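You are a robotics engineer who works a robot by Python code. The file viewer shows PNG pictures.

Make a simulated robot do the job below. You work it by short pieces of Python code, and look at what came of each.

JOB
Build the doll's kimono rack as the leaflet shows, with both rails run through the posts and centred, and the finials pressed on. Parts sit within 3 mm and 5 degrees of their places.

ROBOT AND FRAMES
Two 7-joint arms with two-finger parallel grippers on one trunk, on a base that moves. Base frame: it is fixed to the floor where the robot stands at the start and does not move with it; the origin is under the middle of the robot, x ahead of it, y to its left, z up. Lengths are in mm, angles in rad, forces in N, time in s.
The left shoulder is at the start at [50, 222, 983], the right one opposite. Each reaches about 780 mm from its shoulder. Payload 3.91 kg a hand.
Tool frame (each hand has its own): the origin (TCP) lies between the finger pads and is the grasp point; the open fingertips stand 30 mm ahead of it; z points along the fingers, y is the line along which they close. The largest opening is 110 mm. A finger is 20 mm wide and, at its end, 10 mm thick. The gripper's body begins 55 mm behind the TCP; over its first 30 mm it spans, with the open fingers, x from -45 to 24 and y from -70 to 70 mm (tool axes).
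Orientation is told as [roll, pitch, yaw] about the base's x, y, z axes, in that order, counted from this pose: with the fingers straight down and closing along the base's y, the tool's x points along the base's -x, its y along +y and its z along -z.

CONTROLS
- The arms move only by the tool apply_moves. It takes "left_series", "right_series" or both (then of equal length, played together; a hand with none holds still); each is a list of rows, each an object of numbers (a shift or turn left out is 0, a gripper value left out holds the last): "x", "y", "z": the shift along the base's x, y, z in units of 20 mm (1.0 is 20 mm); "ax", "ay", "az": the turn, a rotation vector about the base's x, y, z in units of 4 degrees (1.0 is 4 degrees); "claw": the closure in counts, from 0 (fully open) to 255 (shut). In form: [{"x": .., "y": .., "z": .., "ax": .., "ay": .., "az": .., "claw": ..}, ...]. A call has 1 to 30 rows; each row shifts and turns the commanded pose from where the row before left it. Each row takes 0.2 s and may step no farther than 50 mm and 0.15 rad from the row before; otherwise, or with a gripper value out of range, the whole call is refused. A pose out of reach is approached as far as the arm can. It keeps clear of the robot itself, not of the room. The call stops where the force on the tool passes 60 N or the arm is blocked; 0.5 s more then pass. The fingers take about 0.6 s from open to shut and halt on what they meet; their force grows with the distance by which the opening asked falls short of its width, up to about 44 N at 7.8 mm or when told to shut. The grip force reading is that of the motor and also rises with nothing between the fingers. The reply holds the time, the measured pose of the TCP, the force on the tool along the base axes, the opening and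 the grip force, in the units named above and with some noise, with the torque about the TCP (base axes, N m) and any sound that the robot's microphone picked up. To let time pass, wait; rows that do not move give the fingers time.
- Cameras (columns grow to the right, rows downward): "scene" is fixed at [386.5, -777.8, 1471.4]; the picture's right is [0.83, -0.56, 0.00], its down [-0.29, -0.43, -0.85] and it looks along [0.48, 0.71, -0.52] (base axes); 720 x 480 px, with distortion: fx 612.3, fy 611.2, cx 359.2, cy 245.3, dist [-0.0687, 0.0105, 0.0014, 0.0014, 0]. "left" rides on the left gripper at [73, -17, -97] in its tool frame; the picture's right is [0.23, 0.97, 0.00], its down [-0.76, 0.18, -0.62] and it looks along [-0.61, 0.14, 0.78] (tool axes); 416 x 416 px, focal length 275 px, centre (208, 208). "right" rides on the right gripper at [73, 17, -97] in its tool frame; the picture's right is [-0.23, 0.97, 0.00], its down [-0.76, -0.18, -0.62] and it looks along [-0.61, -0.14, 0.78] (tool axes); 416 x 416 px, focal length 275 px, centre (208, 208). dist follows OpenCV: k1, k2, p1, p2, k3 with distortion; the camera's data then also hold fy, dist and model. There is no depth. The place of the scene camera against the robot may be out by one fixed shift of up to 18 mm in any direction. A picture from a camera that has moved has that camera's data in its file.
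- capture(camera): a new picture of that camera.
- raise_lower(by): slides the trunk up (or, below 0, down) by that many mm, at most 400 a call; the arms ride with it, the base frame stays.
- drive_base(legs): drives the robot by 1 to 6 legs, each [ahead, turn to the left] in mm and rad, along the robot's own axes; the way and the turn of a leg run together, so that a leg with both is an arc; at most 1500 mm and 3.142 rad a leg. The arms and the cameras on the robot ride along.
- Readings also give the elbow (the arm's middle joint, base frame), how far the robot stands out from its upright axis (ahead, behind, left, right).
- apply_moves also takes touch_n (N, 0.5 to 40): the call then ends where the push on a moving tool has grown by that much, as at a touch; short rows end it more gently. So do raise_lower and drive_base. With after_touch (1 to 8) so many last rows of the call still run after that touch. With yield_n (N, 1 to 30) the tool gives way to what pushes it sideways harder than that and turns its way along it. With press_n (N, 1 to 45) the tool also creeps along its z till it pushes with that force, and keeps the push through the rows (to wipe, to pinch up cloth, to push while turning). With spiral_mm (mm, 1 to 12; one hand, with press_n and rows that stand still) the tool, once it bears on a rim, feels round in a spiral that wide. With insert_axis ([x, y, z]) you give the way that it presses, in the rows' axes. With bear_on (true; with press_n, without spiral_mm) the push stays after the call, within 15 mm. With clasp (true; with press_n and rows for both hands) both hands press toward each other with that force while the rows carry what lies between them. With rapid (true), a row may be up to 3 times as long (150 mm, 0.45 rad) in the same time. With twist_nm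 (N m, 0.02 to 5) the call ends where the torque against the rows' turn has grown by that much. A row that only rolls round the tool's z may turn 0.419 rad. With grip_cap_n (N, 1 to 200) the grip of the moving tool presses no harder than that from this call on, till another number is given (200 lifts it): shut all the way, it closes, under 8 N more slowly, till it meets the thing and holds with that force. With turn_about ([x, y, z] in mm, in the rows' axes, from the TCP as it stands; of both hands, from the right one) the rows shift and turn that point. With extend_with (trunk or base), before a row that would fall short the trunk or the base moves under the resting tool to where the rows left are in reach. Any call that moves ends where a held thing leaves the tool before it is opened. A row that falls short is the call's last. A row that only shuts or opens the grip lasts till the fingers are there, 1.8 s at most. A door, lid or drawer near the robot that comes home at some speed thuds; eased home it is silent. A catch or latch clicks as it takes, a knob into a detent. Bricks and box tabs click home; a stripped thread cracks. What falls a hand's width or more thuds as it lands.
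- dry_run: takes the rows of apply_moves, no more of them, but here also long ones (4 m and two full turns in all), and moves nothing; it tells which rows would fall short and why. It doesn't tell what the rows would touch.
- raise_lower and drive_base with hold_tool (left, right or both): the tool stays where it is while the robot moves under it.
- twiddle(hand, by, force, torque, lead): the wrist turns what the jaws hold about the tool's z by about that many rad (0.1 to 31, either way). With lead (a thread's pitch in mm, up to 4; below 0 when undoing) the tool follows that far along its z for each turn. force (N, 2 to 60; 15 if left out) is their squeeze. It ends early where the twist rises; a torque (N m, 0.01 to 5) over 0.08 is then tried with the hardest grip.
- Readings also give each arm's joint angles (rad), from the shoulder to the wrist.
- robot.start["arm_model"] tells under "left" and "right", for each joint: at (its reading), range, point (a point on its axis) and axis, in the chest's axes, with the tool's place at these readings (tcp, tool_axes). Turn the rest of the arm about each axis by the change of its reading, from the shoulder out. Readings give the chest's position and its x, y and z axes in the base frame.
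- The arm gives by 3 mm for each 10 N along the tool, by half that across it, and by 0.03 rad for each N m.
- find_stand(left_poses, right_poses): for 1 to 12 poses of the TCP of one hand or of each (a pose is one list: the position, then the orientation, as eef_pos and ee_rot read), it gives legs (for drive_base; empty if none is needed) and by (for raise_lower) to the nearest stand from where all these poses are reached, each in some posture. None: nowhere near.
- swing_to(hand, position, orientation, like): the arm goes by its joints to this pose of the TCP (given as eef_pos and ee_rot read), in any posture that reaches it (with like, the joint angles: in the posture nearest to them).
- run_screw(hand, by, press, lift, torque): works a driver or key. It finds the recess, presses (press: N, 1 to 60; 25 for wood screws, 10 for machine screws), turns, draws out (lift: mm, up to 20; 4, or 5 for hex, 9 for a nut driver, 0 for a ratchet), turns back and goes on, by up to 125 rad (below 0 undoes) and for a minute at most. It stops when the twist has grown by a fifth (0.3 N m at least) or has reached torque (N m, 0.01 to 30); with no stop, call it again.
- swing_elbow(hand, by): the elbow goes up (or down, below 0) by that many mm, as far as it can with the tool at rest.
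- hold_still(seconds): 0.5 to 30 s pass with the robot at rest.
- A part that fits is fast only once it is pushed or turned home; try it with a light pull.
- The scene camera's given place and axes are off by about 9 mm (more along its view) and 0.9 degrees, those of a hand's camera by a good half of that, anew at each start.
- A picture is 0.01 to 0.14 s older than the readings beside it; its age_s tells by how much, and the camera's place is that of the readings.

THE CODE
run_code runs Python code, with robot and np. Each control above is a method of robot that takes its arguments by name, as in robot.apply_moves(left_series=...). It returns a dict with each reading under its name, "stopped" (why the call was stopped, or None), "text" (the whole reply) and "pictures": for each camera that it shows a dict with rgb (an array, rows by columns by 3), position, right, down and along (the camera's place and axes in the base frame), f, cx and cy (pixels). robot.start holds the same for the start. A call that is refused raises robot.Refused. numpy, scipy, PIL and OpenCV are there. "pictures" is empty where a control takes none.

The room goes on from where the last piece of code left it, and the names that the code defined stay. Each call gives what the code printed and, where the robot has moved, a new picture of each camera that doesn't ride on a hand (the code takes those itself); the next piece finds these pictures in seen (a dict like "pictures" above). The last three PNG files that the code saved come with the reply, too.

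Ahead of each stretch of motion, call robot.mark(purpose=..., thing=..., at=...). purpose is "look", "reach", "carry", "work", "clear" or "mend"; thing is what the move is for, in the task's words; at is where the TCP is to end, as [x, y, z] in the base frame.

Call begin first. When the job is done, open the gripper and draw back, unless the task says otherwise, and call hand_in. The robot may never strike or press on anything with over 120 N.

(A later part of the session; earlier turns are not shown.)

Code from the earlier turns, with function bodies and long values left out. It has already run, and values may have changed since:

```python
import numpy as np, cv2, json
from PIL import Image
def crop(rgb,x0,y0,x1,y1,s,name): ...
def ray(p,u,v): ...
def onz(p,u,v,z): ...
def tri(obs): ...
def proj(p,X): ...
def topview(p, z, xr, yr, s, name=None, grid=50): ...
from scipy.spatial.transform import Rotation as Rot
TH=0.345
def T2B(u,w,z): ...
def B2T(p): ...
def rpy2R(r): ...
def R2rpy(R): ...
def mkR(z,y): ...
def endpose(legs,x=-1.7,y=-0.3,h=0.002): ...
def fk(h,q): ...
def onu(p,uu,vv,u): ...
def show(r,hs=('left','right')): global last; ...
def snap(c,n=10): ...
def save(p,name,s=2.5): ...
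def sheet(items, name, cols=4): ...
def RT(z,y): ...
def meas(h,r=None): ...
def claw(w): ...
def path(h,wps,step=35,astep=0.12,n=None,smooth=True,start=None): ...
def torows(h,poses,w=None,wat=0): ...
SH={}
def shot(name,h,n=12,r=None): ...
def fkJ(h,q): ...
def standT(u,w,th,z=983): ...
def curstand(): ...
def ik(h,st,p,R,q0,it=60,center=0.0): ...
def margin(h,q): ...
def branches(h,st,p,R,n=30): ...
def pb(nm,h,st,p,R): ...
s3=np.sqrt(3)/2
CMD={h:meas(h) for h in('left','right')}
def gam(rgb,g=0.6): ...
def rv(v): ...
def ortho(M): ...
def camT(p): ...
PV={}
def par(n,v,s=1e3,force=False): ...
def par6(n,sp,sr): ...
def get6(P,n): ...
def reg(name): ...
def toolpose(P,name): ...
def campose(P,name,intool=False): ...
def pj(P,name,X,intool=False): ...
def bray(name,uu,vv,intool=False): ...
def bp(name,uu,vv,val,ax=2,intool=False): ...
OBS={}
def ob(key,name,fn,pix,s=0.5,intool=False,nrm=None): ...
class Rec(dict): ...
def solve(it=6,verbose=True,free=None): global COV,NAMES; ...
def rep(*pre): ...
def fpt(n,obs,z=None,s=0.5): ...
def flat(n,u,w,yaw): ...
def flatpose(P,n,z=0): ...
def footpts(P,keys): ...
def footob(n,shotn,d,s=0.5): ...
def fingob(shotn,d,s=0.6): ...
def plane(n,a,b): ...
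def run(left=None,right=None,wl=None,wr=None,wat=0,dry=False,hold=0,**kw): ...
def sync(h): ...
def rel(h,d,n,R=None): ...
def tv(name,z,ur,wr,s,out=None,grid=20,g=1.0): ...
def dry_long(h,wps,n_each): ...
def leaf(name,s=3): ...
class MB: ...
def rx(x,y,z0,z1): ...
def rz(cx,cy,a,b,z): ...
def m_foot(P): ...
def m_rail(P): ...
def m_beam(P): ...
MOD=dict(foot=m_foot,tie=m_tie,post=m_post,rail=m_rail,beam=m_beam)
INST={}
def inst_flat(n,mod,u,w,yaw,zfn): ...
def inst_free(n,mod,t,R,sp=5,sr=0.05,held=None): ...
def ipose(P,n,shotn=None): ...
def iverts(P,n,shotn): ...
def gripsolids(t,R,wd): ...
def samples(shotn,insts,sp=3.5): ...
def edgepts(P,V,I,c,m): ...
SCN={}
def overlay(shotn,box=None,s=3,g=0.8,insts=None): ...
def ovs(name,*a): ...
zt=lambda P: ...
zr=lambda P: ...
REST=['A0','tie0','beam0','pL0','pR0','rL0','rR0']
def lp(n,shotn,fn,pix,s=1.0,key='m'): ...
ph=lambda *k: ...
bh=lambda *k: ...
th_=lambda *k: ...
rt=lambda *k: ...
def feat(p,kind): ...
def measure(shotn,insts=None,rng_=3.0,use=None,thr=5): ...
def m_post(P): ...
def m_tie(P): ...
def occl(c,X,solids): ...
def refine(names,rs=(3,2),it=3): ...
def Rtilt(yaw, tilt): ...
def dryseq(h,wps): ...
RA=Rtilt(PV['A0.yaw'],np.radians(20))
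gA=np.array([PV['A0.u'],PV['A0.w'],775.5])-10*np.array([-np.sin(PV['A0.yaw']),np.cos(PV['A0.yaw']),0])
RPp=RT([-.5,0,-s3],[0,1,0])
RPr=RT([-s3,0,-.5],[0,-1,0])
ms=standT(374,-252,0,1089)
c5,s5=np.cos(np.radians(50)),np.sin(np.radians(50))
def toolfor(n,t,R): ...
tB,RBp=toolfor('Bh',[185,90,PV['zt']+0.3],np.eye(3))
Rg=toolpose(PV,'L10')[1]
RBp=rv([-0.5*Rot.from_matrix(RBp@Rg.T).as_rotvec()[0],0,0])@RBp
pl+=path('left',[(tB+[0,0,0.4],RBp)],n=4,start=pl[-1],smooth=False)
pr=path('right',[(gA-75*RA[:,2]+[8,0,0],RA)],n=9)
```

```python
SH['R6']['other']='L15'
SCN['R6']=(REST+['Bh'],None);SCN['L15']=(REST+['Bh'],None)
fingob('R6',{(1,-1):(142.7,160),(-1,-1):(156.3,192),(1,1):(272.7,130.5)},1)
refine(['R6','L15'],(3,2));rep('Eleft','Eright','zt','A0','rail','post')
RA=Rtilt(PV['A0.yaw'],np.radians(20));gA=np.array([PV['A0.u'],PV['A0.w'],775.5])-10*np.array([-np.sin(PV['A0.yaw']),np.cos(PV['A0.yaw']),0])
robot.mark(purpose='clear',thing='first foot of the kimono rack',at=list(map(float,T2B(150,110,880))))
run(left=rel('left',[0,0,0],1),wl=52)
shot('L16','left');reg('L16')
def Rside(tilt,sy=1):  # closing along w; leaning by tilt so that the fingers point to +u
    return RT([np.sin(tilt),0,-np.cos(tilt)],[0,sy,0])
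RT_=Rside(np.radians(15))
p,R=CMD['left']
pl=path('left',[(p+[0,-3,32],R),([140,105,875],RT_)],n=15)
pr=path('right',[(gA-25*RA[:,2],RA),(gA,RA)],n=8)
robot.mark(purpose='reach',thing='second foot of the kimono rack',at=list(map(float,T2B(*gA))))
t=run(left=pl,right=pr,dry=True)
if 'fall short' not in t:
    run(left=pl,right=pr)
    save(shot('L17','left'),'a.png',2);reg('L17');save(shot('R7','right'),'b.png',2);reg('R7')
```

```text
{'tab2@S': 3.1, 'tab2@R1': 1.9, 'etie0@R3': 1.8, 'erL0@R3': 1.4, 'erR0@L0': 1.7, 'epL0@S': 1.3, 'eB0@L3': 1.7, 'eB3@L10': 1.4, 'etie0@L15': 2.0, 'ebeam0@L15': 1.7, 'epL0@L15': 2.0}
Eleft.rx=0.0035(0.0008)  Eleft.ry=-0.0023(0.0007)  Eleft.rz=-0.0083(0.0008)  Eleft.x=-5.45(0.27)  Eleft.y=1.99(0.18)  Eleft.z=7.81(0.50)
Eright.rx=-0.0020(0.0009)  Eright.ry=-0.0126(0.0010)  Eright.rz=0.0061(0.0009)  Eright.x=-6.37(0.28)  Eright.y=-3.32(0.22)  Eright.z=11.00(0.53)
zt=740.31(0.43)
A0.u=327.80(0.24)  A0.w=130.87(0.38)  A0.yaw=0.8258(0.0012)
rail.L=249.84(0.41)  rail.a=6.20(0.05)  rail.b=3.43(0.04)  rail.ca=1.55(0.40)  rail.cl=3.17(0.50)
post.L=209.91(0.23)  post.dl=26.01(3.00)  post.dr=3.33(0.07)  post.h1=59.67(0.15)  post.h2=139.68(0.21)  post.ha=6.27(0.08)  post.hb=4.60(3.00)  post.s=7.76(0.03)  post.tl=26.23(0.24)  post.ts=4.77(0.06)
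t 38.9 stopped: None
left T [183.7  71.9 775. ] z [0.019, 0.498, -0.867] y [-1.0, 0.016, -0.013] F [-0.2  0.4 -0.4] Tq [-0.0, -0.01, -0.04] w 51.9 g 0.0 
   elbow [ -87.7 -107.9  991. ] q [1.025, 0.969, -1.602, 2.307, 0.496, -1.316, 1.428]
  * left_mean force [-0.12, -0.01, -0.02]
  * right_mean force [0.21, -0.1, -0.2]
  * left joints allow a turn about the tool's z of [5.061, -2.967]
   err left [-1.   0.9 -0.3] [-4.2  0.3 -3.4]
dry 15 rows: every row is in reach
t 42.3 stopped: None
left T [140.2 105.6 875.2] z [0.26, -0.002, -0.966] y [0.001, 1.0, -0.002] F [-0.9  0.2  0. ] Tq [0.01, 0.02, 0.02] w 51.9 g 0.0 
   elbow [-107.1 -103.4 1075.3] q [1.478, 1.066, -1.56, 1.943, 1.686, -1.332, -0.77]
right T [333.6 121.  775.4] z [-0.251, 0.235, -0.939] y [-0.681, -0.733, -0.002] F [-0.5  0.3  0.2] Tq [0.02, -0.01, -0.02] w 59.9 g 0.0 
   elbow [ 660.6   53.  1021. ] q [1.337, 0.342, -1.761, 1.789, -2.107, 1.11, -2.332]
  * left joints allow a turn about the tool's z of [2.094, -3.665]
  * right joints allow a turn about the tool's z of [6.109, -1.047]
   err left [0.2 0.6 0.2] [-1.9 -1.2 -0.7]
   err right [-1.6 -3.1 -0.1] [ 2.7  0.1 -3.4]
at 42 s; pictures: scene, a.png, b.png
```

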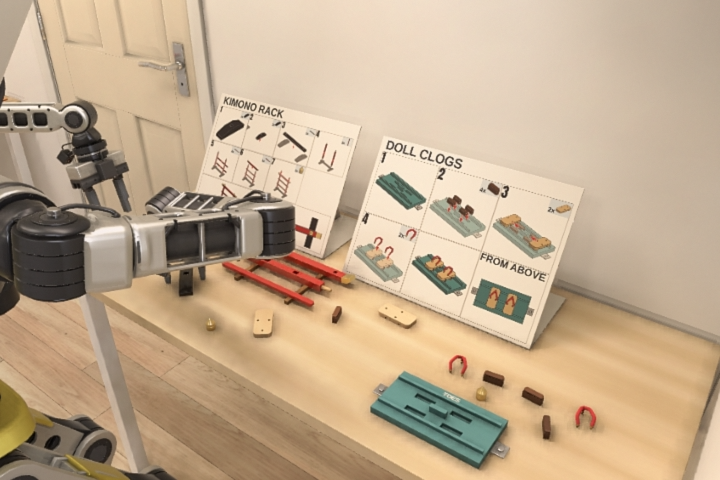

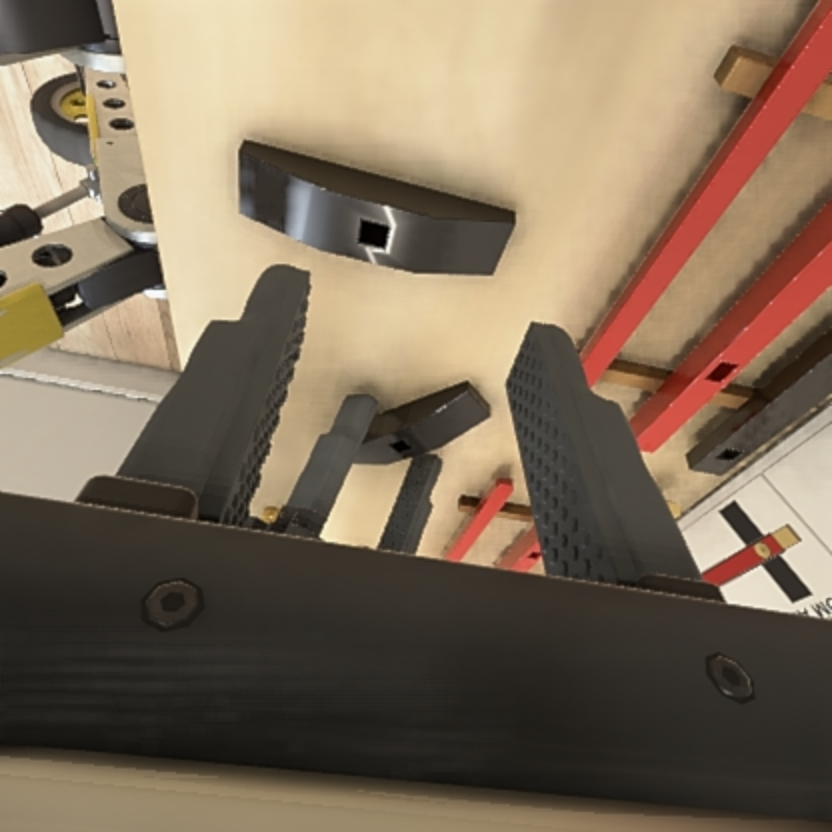

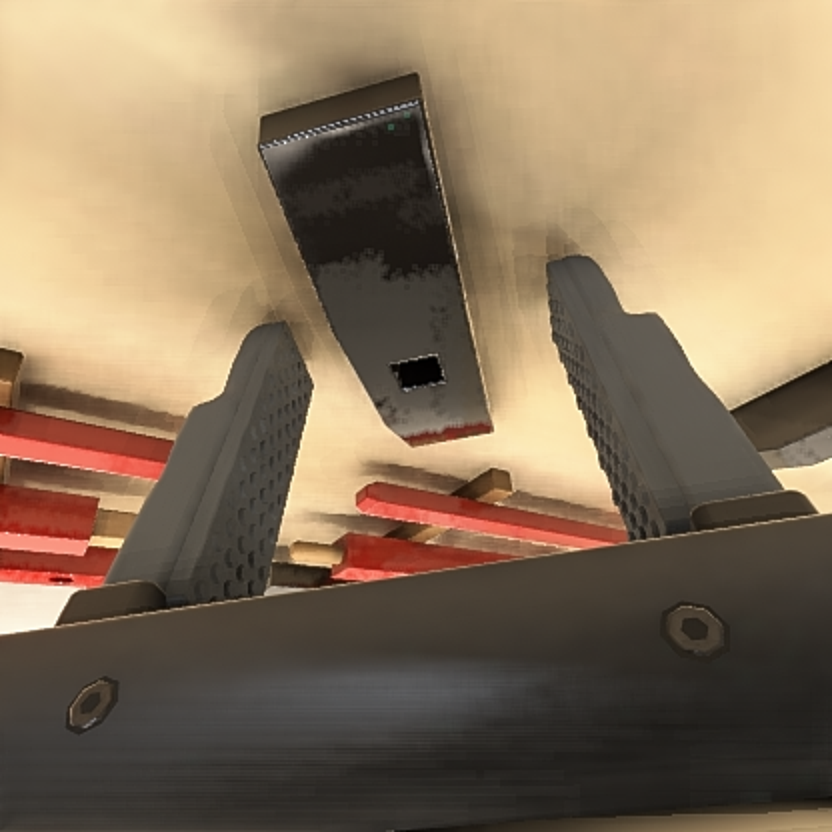

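```python
run(right=rel('right',[0,0,0],1),wr=0)
shot('R8','right');reg('R8')
inst_flat('BF','foot',184,90,0,zt)
SCN['L16']=(REST+['BF'],['BF']);SCN['L17']=(REST+['BF'],None);SCN['R7']=(REST+['BF'],None)
refine(['L16','L17','R7'],(3.5,2.5,2));rep('Eleft','Eright','zt','A0','BF','foot','dR7','dL17')
t,R=toolpose(PV,'R8');a0=ipose(PV,'A0');loc=R.T@(a0[0]-t);loc[1]=0
A=R.T@a0[1];A=mkR([A[0,2],0,A[2,2]],[A[0,1],0,A[2,1]])
inst_free('Ah','foot',loc,A,sp=(1.5,0.3,1.5),sr=(0.004,0.004,0.004),held='right')
SCN['R8']=(['Ah','BF','rL0','pL0','rR0','pR0'],None)
refine(['R8'],(3,2));rep('Ah','dR8');print(ipose(PV,'Ah','R8'))
ovs('a.png',('L17',None,3),('R8',None,3))
```

```text
t 43.3 stopped: None
right T [333.6 121.2 775.5] z [-0.251, 0.235, -0.939] y [-0.681, -0.733, -0.002] F [ 0.6 -0.6 -0.7] Tq [0.03, 0.04, -0.02] w 26.8 g 44.0 
   elbow [ 660.6   53.  1021. ] q [1.337, 0.342, -1.761, 1.789, -2.108, 1.11, -2.33]
  * left_mean force [-0.11, 0.07, -0.12]
  * right_mean force [0.09, 0.11, -0.06]
  * right joints allow a turn about the tool's z of [6.109, -1.047]
   err right [-1.6 -2.8  0. ] [ 2.7  0.1 -3.4]
{'tab2@S': 3.0, 'tab2@R1': 1.8, 'etie0@R3': 1.8, 'erL0@R3': 1.4, 'erR0@L0': 1.7, 'epL0@S': 1.4, 'eB0@L3': 1.7, 'eB1@L6': 1.3, 'eB3@L10': 1.4, 'etie0@L15': 2.0, 'ebeam0@L15': 1.7, 'epL0@L15': 2.0, 'erR0@L17': 2.0, 'epL0@R7': 1.5}
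Eleft.rx=0.0047(0.0006)  Eleft.ry=-0.0009(0.0005)  Eleft.rz=-0.0075(0.0007)  Eleft.x=-5.47(0.23)  Eleft.y=2.16(0.16)  Eleft.z=7.37(0.42)
Eright.rx=-0.0023(0.0008)  Eright.ry=-0.0105(0.0008)  Eright.rz=0.0062(0.0008)  Eright.x=-6.58(0.25)  Eright.y=-3.41(0.20)  Eright.z=10.76(0.47)
zt=740.41(0.38)
A0.u=327.91(0.20)  A0.w=130.46(0.27)  A0.yaw=0.8258(0.0010)
BF.u=184.95(0.22)  BF.w=90.20(0.30)  BF.yaw=-0.0155(0.0013)
foot.H=19.88(0.04)  foot.L=109.59(0.13)  foot.Lt=36.74(0.39)  foot.W=27.19(0.04)  foot.he=8.70(0.03)  foot.hh=5.56(0.02)
dR7.rx=-0.0006(0.0007)  dR7.ry=-0.0004(0.0006)  dR7.rz=0.0004(0.0006)  dR7.x=0.51(0.24)  dR7.y=0.64(0.22)  dR7.z=0.00(0.22)
dL17.rx=-0.0005(0.0007)  dL17.ry=0.0019(0.0007)  dL17.rz=-0.0010(0.0006)  dL17.x=-0.51(0.33)  dL17.y=-0.95(0.28)  dL17.z=0.46(0.22)
{'tab2@S': 3.0, 'tab2@R1': 1.8, 'etie0@R3': 1.8, 'erL0@R3': 1.5, 'erR0@L0': 1.8, 'epL0@S': 1.4, 'eB0@L3': 1.7, 'eB1@L6': 1.3, 'eB3@L10': 1.4, 'etie0@L15': 2.0, 'ebeam0@L15': 1.7, 'epL0@L15': 2.0, 'epR0@L15': 1.4, 'erR0@L17': 2.0, 'epL0@R7': 1.6}
Ah.rx=0.0004(0.0025)  Ah.ry=0.0067(0.0016)  Ah.rz=0.0132(0.0012)  Ah.x=-0.07(0.22)  Ah.y=0.07(0.12)  Ah.z=-0.44(0.42)
dR8.rx=-0.0004(0.0007)  dR8.ry=-0.0004(0.0006)  dR8.rz=0.0001(0.0008)  dR8.x=0.45(0.24)  dR8.y=0.27(0.28)  dR8.z=0.16(0.21)
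(array([326.7, 128.8, 741. ]), array([[ 0.7, -0.7, -0. ],
       [ 0.7,  0.7,  0. ],
       [-0. , -0. ,  1. ]]))
at 43 s; pictures: scene, a.png
```

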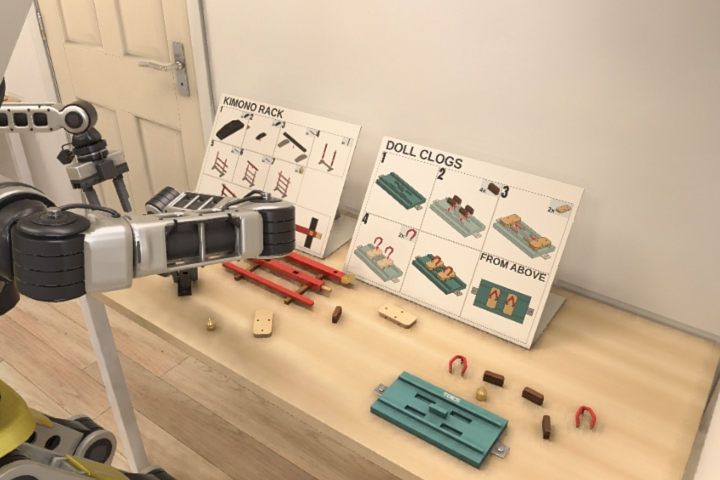

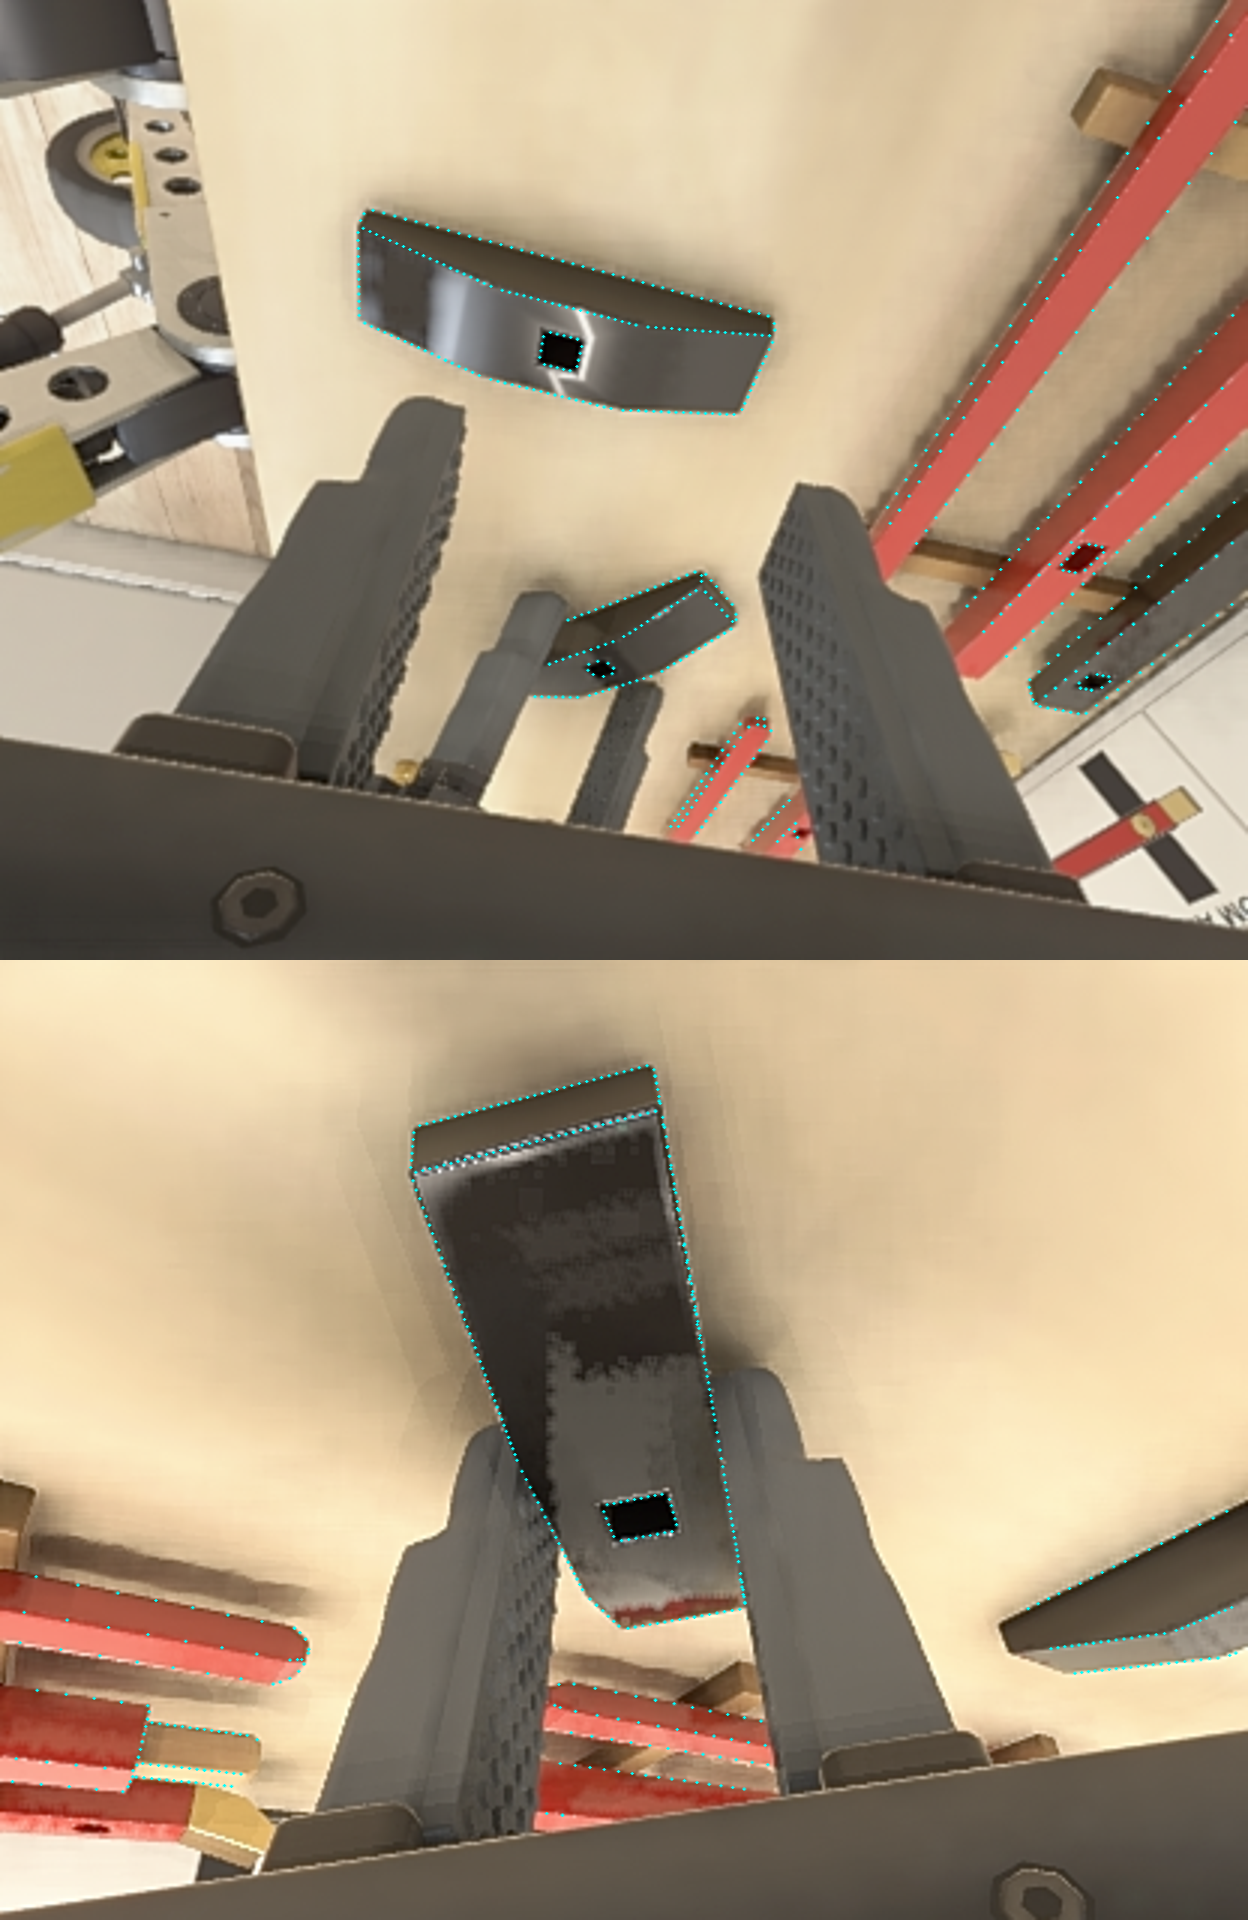

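```python
rho=PV['BF.yaw'];Rr=rv([0,0,rho]);posA=np.array([PV['BF.u'],PV['BF.w'],PV['zt']])+Rr@np.array([200,0,0])
tA,RAp=toolfor('Ah',posA,Rr);print(tA,np.round(RAp,3).tolist())
RAp=ortho(RAp+Rtilt(rho,np.radians(20.15)))
CMD['right']=toolpose(PV,'R8');p,R=CMD['right']
robot.mark(purpose='carry',thing='second foot of the kimono rack',at=list(map(float,T2B(*tA))))
pr=path('right',[(p+[4,-6,16],R),(tA+[-4,3,16],RAp),(tA+[0,0,3.5],RAp)],step=14,astep=0.13)
run(right=pr)
shot('L18','left');reg('L18');shot('R9','right');reg('R9');SH['L18']['other']='R9'
SCN['L18']=(['Ah','BF','rL0','pL0','tie0','rR0'],None);SCN['R9']=(['Ah','BF','rL0','pL0','rR0','pR0','beam0','tie0'],None)
refine(['L18','R9'],(3,2));rep('Ah','BF','dR9')
def relrack(n,shotn):
    t,R=ipose(PV,n,shotn);o=np.array([PV['BF.u'],PV['BF.w'],PV['zt']]);Q=rv([0,0,PV['BF.yaw']])
    print(n,'in rack frame',np.round(Q.T@(t-o),2).tolist(),np.round(Rot.from_matrix(Q.T@R).as_rotvec(),4).tolist());return t,R
relrack('Ah','R9')
ovs('a.png',('L18',None,3),('R9',None,3))
```

```text
[384.8  76.2 775.2] [[-0.001, -1.0, 0.005], [-0.937, 0.002, 0.351], [-0.351, -0.004, -0.937]]
t 45.7 stopped: None
right T [383.   76.4 779.3] z [0.002, 0.341, -0.94] y [-1.0, 0.007, -0.0] F [-0.4  0.9 -1. ] Tq [0.01, 0.05, 0.0] w 26.8 g 43.9 
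   elbow [668.8  42.7 996.5] q [1.246, 0.36, -1.728, 2.007, -2.304, 1.529, -1.367]
  * right joints allow a turn about the tool's z of [4.887, -2.269]
   err right [-1.8  0.2  0.6] [-6.9  2.1  1.6]
{'tab2@S': 3.1, 'tab2@R1': 1.9, 'etie0@R3': 1.9, 'erL0@R3': 1.5, 'erR0@L0': 1.8, 'epL0@S': 1.4, 'eB0@L3': 1.7, 'eB3@L10': 1.4, 'etie0@L15': 2.0, 'ebeam0@L15': 1.7, 'epL0@L15': 1.9, 'epR0@L15': 1.4, 'erR0@L17': 2.0, 'epL0@R7': 1.6, 'erR0@L18': 2.0}
Ah.rx=-0.0008(0.0020)  Ah.ry=0.0058(0.0012)  Ah.rz=0.0137(0.0010)  Ah.x=-0.13(0.20)  Ah.y=0.04(0.12)  Ah.z=-0.24(0.40)
BF.u=184.83(0.19)  BF.w=90.14(0.24)  BF.yaw=-0.0149(0.0011)
dR9.rx=-0.0001(0.0008)  dR9.ry=0.0005(0.0006)  dR9.rz=-0.0004(0.0008)  dR9.x=0.62(0.27)  dR9.y=0.47(0.30)  dR9.z=-1.18(0.22)
Ah in rack frame [198.87, 0.16, 2.43] [-0.0096, 0.0056, -0.0051]
at 46 s; pictures: scene, a.png
```

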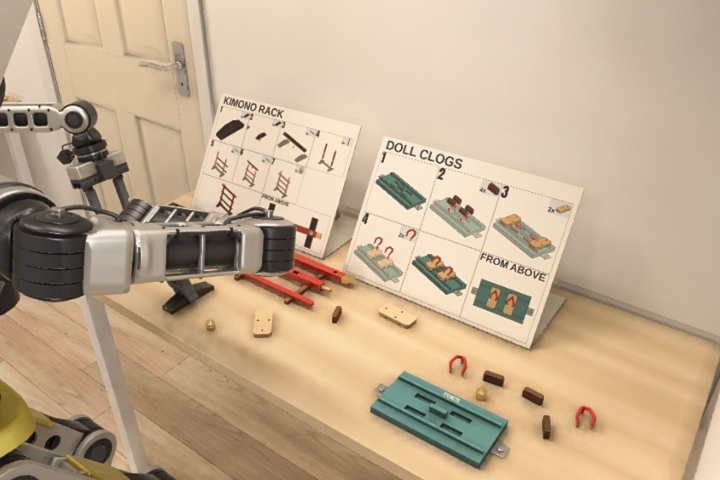

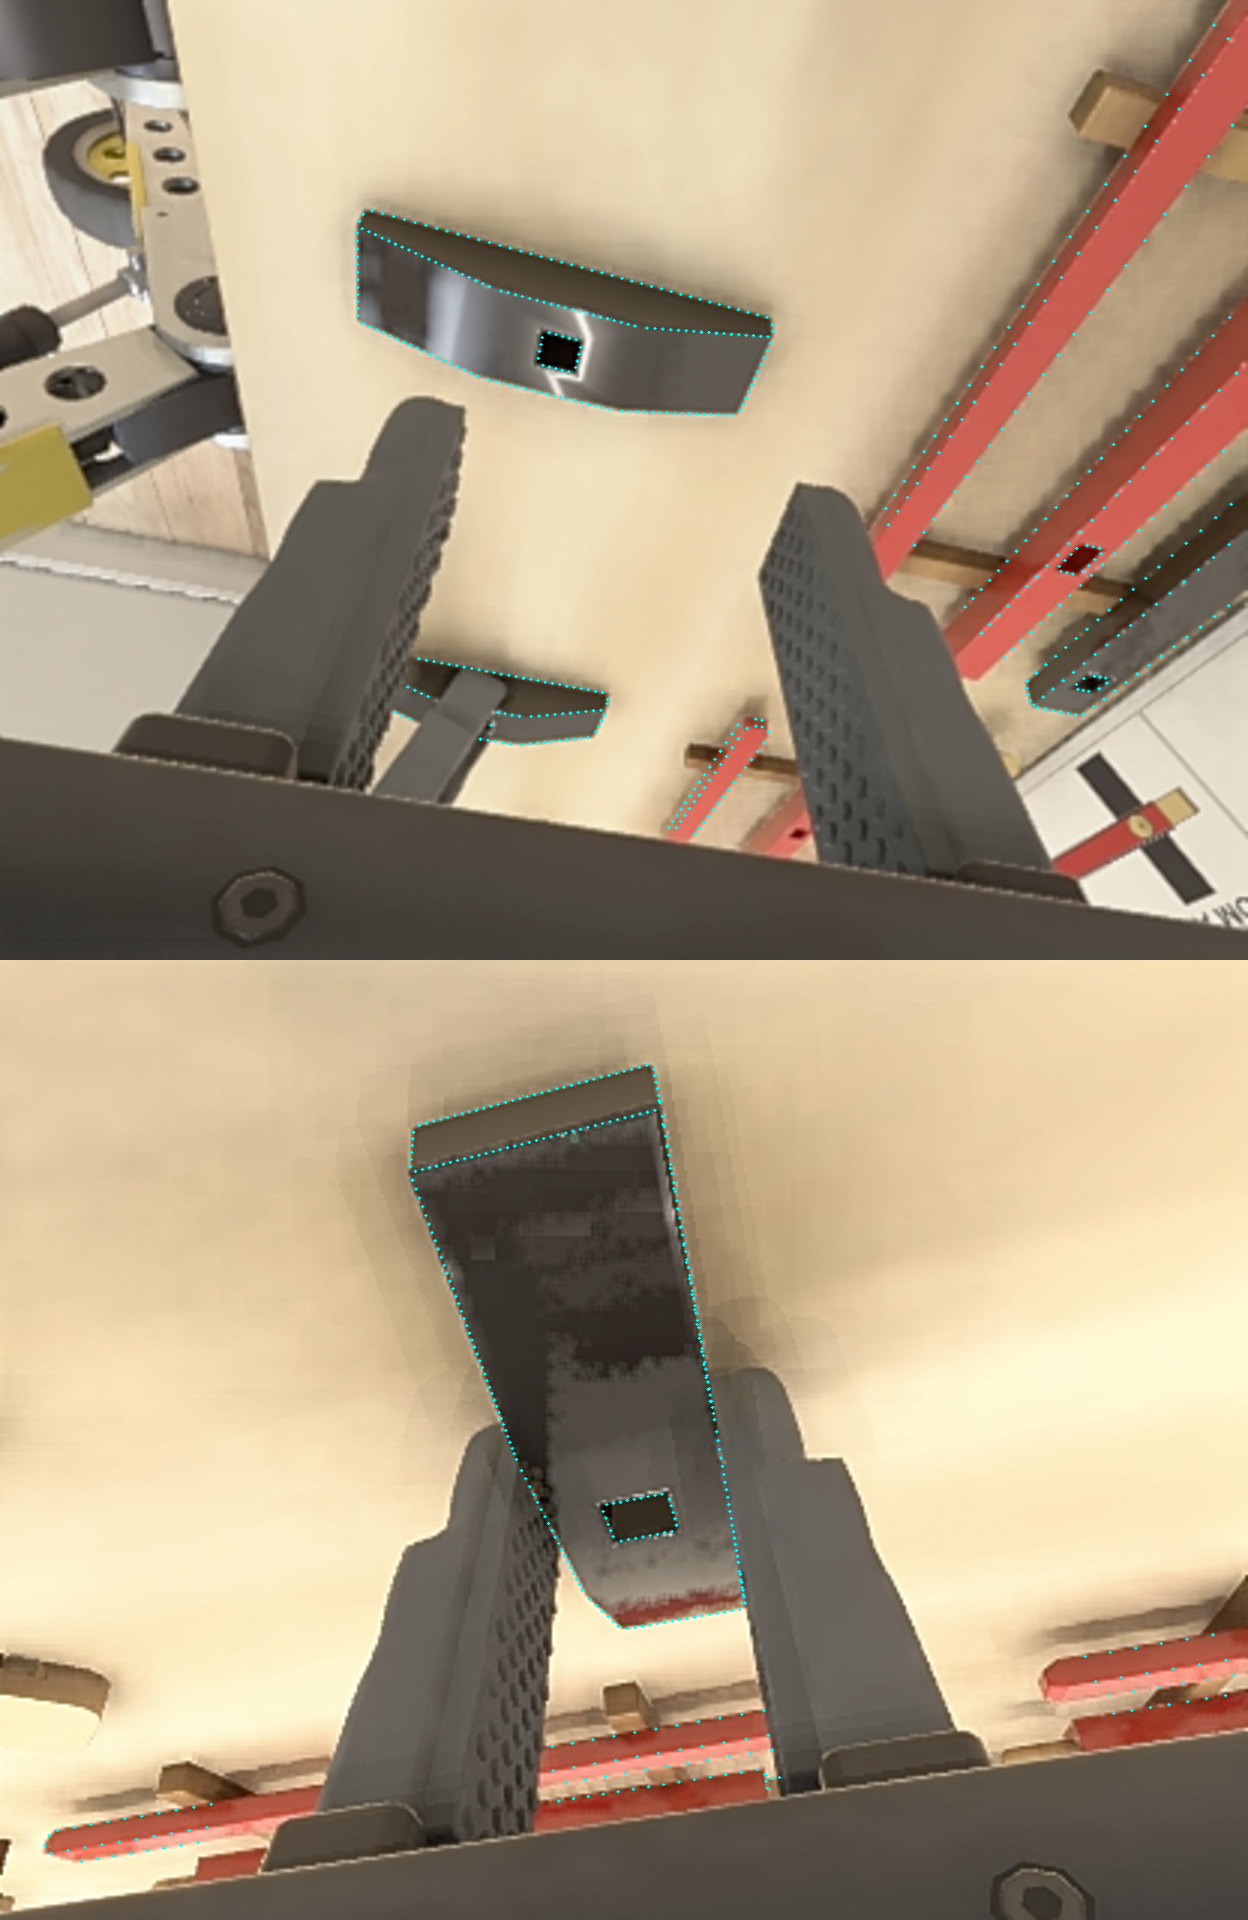

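```python
def correct(h,n,shotn,t_des,R_des,nrows=3,gain_r=1.0,**kw):
    """move hand h so that the held part n goes from its measured pose to the desired one"""
    a,A=toolpose(PV,shotn);t,R=ipose(PV,n,shotn)
    D=rv(gain_r*Rot.from_matrix(np.array(R_des)@R.T).as_rotvec());CMD[h]=(a,A)
    return path(h,[(np.array(t_des)+D@(a-t),D@A)],n=nrows,smooth=False)
rho=PV['BF.yaw'];Rr=rv([0,0,rho]);posA=np.array([PV['BF.u'],PV['BF.w'],PV['zt']])+Rr@np.array([200,0,0.1])
run(right=correct('right','Ah','R9',posA,Rr,2,0.7))
shot('L19','left');reg('L19');shot('R10','right');reg('R10');SH['L19']['other']='R10'
SCN['L19']=SCN['L18'];SCN['R10']=SCN['R9']
refine(['L19','R10'],(2.5,2));relrack('Ah','R10');
```

```text
t 46.4 stopped: None
right T [386.7  78.1 776.4] z [0.003, 0.351, -0.936] y [-1.0, 0.007, -0.001] F [-0.4 -0.5  0.1] Tq [-0.01, 0.0, -0.01] w 26.8 g 43.5 
   elbow [668.8  42.2 991.2] q [1.244, 0.367, -1.737, 2.012, -2.323, 1.527, -1.361]
  * right joints allow a turn about the tool's z of [4.887, -2.269]
   err right [2.  1.9 1. ] [ 4.6  2.9 -3.5]
{'tab2@S': 3.1, 'tab2@R1': 1.8, 'etie0@R3': 1.9, 'erL0@R3': 1.5, 'erR0@L0': 1.8, 'epL0@S': 1.4, 'eB0@L3': 1.7, 'eB3@L10': 1.4, 'etie0@L15': 2.0, 'ebeam0@L15': 1.7, 'epL0@L15': 1.9, 'epR0@L15': 1.4, 'erR0@L17': 2.0, 'epL0@R7': 1.6, 'erR0@L18': 2.0, 'erR0@L19': 1.9}
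Ah in rack frame [201.92, 1.65, 0.6] [0.0027, 0.0041, -0.005]
at 46 s; pictures: scene
```

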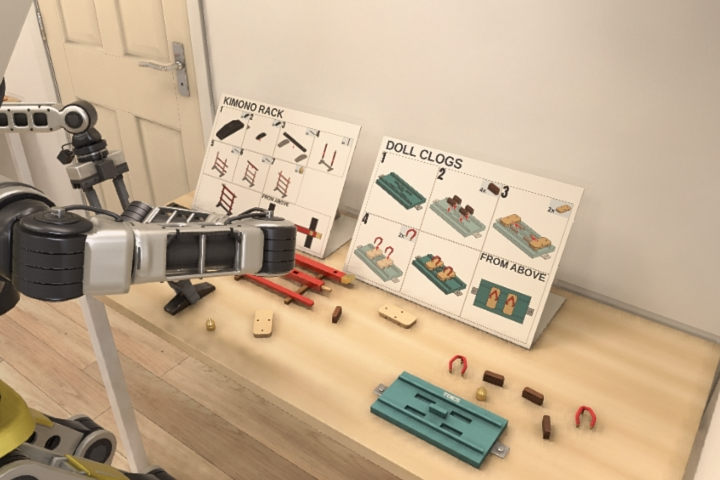

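```python
run(right=rel('right',[-2.2,0,-0.4],2))
shot('L20','left');reg('L20');shot('R11','right');reg('R11');SH['L20']['other']='R11'
SCN['L20']=SCN['L18'];SCN['R11']=SCN['R9']
refine(['L20','R11'],(2.5,2));relrack('Ah','R11');
```

```text
t 47.0 stopped: None
right T [383.2  76.6 774.8] z [0.005, 0.35, -0.937] y [-1.0, 0.006, -0.003] F [ 0.2 -0.6  0.2] Tq [-0.01, -0.03, 0.02] w 26.8 g 43.9 
   elbow [665.9  44.9 993.7] q [1.244, 0.358, -1.737, 2.007, -2.321, 1.529, -1.36]
  * right joints allow a turn about the tool's z of [4.887, -2.269]
   err right [ 0.7  0.4 -0.2] [ 3.5  1.  -2.2]
{'tab2@S': 3.2, 'tab2@R1': 1.9, 'etie0@R3': 1.9, 'erL0@R3': 1.5, 'erL0@L0': 1.3, 'erR0@L0': 1.8, 'epL0@S': 1.4, 'eB0@L3': 1.7, 'eB3@L10': 1.4, 'etie0@L15': 2.0, 'ebeam0@L15': 1.7, 'epL0@L15': 1.9, 'epR0@L15': 1.4, 'erR0@L17': 2.1, 'epL0@R7': 1.6, 'erR0@L18': 2.0, 'erR0@L19': 1.8, 'erR0@L20': 2.2}
Ah in rack frame [199.19, 0.51, 0.18] [0.001, 0.0043, -0.0041]
at 47 s; pictures: scene
```

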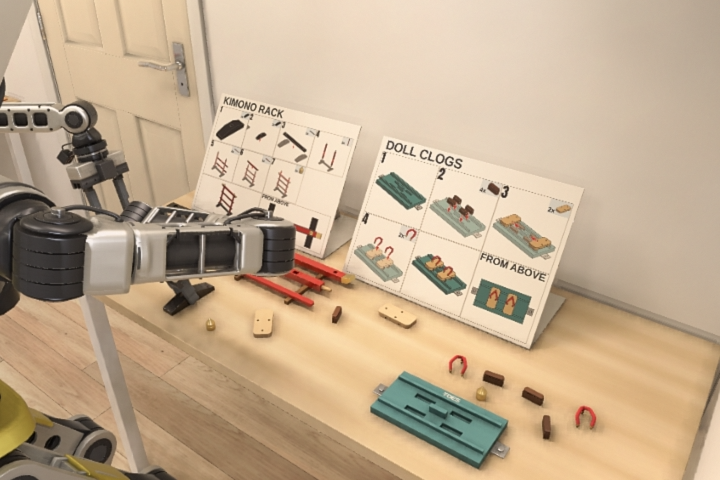

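```python
robot.mark(purpose='clear',thing='second foot of the kimono rack',at=list(map(float,T2B(400,120,850))))
run(right=rel('right',[0,0,0],1),wr=50)
shot('R12','right');reg('R12')
p,R=CMD['right']
Rmid=Rtilt(-0.5,np.radians(15))
run(right=path('right',[(p+[0,-3,30],R),([395,100,850],Rmid)],step=22))
shot('R13','right');reg('R13');shot('L21','left');reg('L21')
th=last['robot x, y, heading'][2]-TH
robot.mark(purpose='reach',thing='black tie bar and post',at=list(map(float,T2B(133,311,775))))
r=robot.drive_base(legs=[[42,float(-th)]]);show(r);print(curstand()[0],last['robot x, y, heading'][2]-TH)
shot('R14','right');reg('R14');shot('L22','left');reg('L22')
inst_flat('AF','foot',384,87.5,-0.017,zt)
REST2=['tie0','beam0','pL0','pR0','rL0','rR0']
for n in('R13','L21','R14','L22'): SCN[n]=(REST2+['AF','BF'],None)
SCN['R12']=(['AF'],None)
refine(['R12','R13','L21','R14','L22'],(3,2));rep('Eleft','Eright','AF','BF','S','tie','pR0');relrack('AF',None)
ovs('a.png',('L22',None,3),('R14',None,3))
```

```text
t 47.6 stopped: None
right T [383.3  76.6 774.8] z [0.004, 0.349, -0.937] y [-1.0, 0.006, -0.002] F [-0.8  0.5 -0.2] Tq [-0.03, -0.04, -0.01] w 49.5 g 0.2 
   elbow [665.9  44.9 993.7] q [1.243, 0.358, -1.737, 2.007, -2.321, 1.529, -1.36]
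  * left_mean force [-0.35, 0.02, -0.1]
  * right_mean force [0.17, 0.28, 0.25]
  * right joints allow a turn about the tool's z of [4.887, -2.269]
   err right [ 0.8  0.4 -0.2] [ 2.5  1.9 -1.9]
t 49.5 stopped: None
right T [394.4 100.7 850.6] z [0.129, 0.232, -0.964] y [-0.876, 0.483, -0.001] F [ 0.3 -0.   0.1] Tq [-0.0, -0.03, 0.0] w 49.5 g 0.2 
   elbow [ 658.1   49.9 1024.6] q [1.347, 0.335, -1.529, 1.923, -2.011, 1.752, -1.037]
  * right joints allow a turn about the tool's z of [4.189, -2.094]
   err right [-0.6  0.7  0.6] [ 5.8 -4.3 -4.3]
t 50.5 stopped: None
left T [160.8 157.8 876.1] z [0.258, -0.015, -0.966] y [0.053, 0.999, -0.001] F [ 0.3 -0.1  0.7] Tq [0.03, 0.01, 0.02] w 51.9 g 0.0 
   elbow [ -96.8  -36.5 1075.4] q [1.482, 1.068, -1.56, 1.943, 1.686, -1.333, -0.766]
right T [417.3 140.8 849.8] z [0.14, 0.225, -0.964] y [-0.849, 0.529, 0.0] F [-0.6 -0.4 -0.7] Tq [-0.03, 0.01, -0.02] w 49.5 g 0.1 
   elbow [ 676.5   81.2 1025. ] q [1.347, 0.335, -1.529, 1.923, -2.011, 1.752, -1.038]
[ 375.3 -249.4 1087.3] -0.008999999999999952
{'tab2@S': 3.3, 'tab2@R1': 1.9, 'etie0@R3': 1.9, 'erL0@R3': 1.5, 'erL0@L0': 1.3, 'erR0@L0': 1.8, 'epL0@S': 1.4, 'eB0@L3': 1.7, 'eB2@L9': 1.3, 'eB3@L10': 1.5, 'etie0@L15': 2.0, 'ebeam0@L15': 1.7, 'epL0@L15': 2.0, 'epR0@L15': 1.4, 'erR0@L17': 2.0, 'epL0@R7': 1.6, 'erR0@L18': 1.9, 'erR0@L19': 1.8, 'erR0@L20': 2.2, 'eAF@R13': 1.4, 'erR0@L21': 2.1, 'ebeam0@L22': 1.7}
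Eleft.rx=0.0051(0.0005)  Eleft.ry=0.0010(0.0004)  Eleft.rz=-0.0073(0.0006)  Eleft.x=-5.81(0.18)  Eleft.y=2.20(0.14)  Eleft.z=7.46(0.36)
Eright.rx=-0.0030(0.0005)  Eright.ry=-0.0102(0.0005)  Eright.rz=0.0058(0.0007)  Eright.x=-6.90(0.19)  Eright.y=-3.62(0.16)  Eright.z=11.40(0.37)
AF.u=383.87(0.18)  AF.w=88.16(0.20)  AF.yaw=-0.0150(0.0012)
BF.u=184.89(0.15)  BF.w=90.24(0.17)  BF.yaw=-0.0148(0.0009)
S=200.03(0.28)
tie.H=11.30(0.07)  tie.L=241.90(0.28)  tie.W=22.04(0.11)  tie.hh=4.90(0.06)  tie0.u=172.92(0.22)  tie0.w=311.69(0.24)  tie0.yaw=0.0087(0.0011)
pR0.u=376.28(0.19)  pR0.w=261.29(0.22)  pR0.yaw=0.0106(0.0009)
AF in rack frame [198.99, 0.85, 0.0] [0.0, 0.0, -0.0002]
at 51 s; pictures: scene, a.png
```

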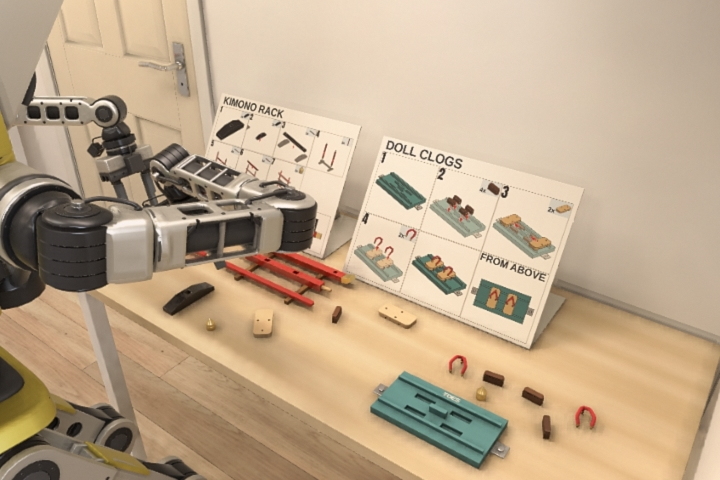

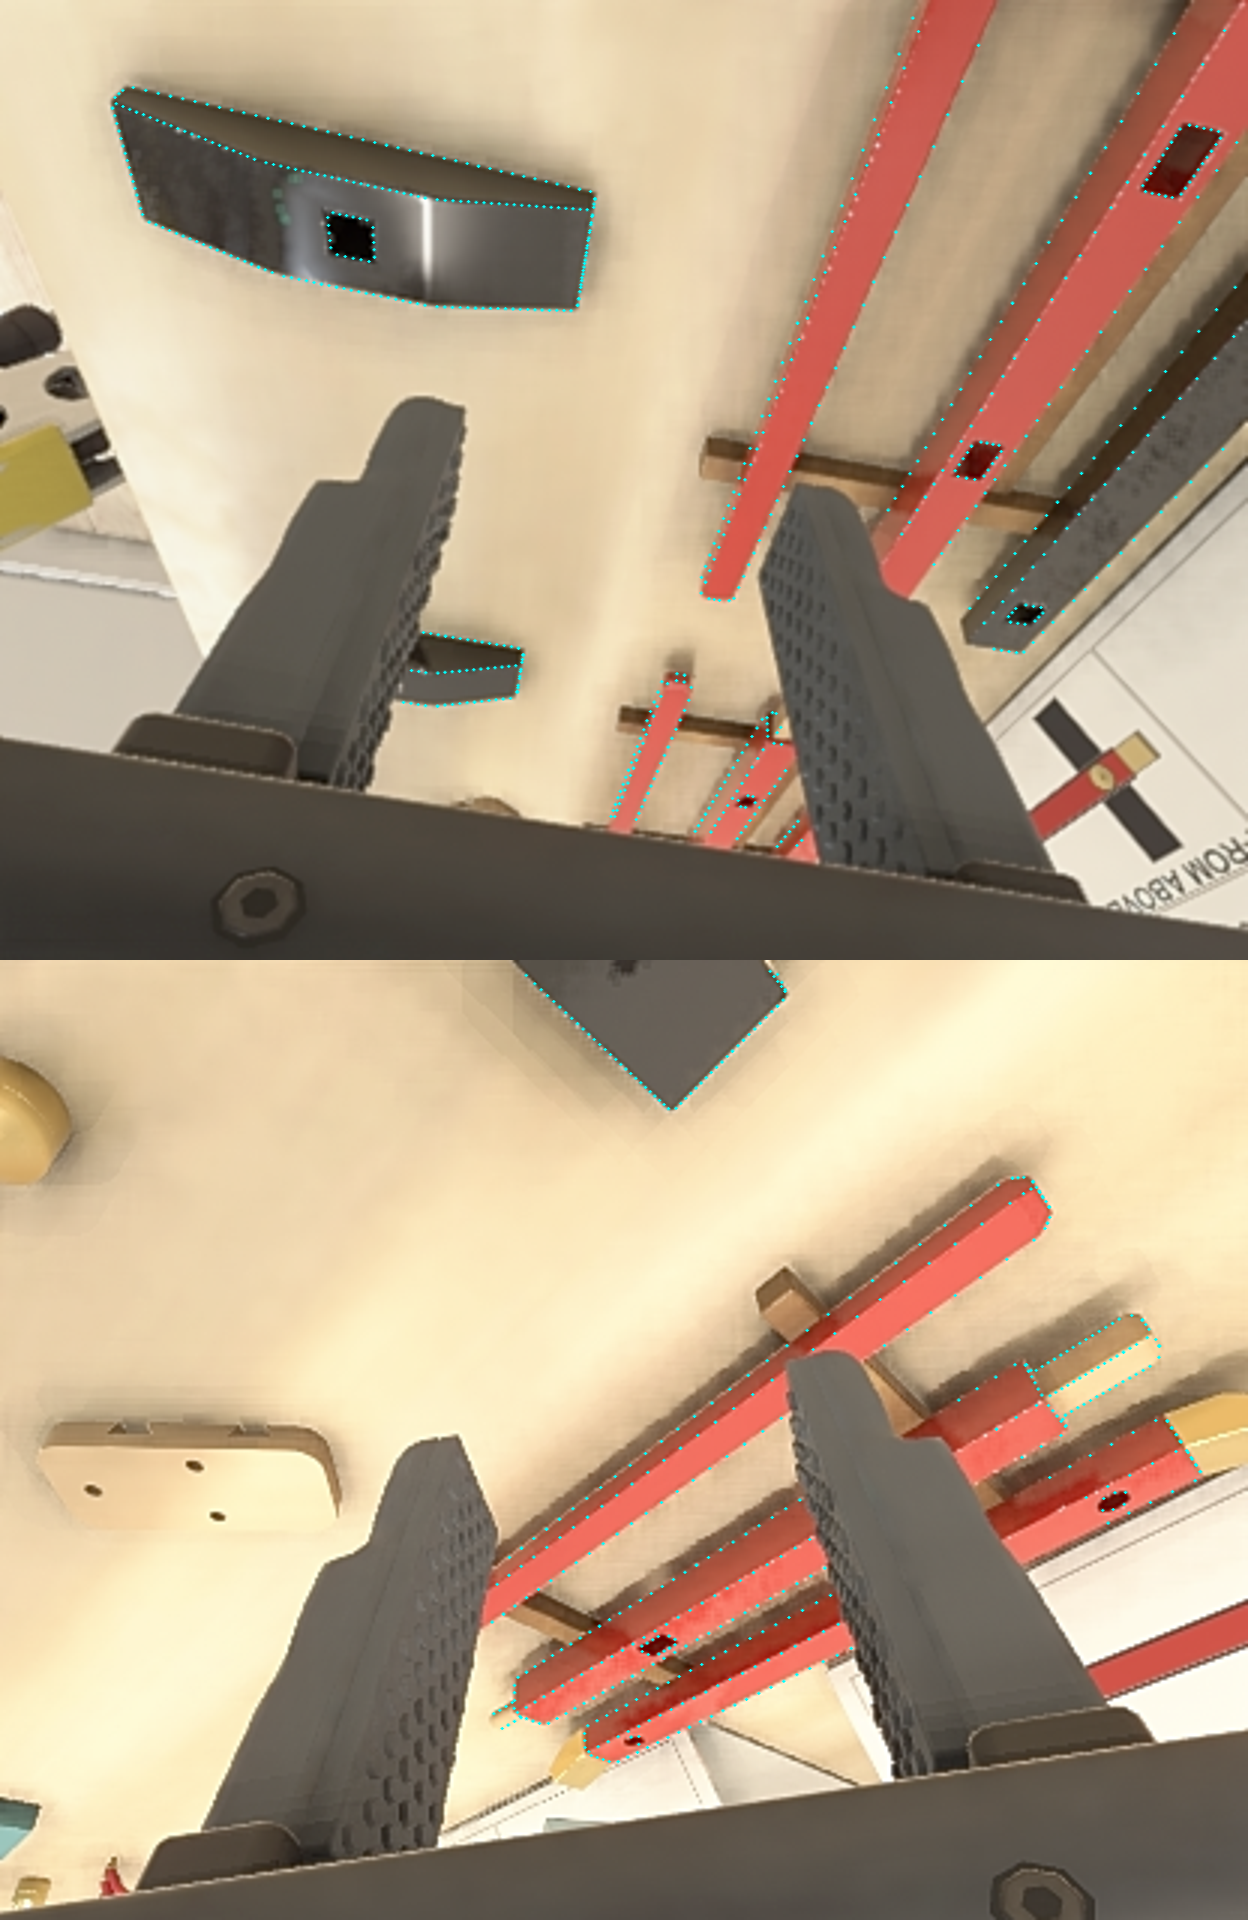

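```python
a=tv('L22',750.5,(40,330),(170,350),4,grid=10);b=tv('R4',750.5,(340,630),(170,350),4,grid=10)
Image.fromarray(np.vstack([a,b])).save('a.png')
a=tv('L22',740.5,(40,330),(170,350),4,grid=10);b=tv('R4',740.5,(340,630),(170,350),4,grid=10)
Image.fromarray(np.vstack([a,b])).save('b.png')
```

```text
at 51 s; pictures: a.png, b.png
```

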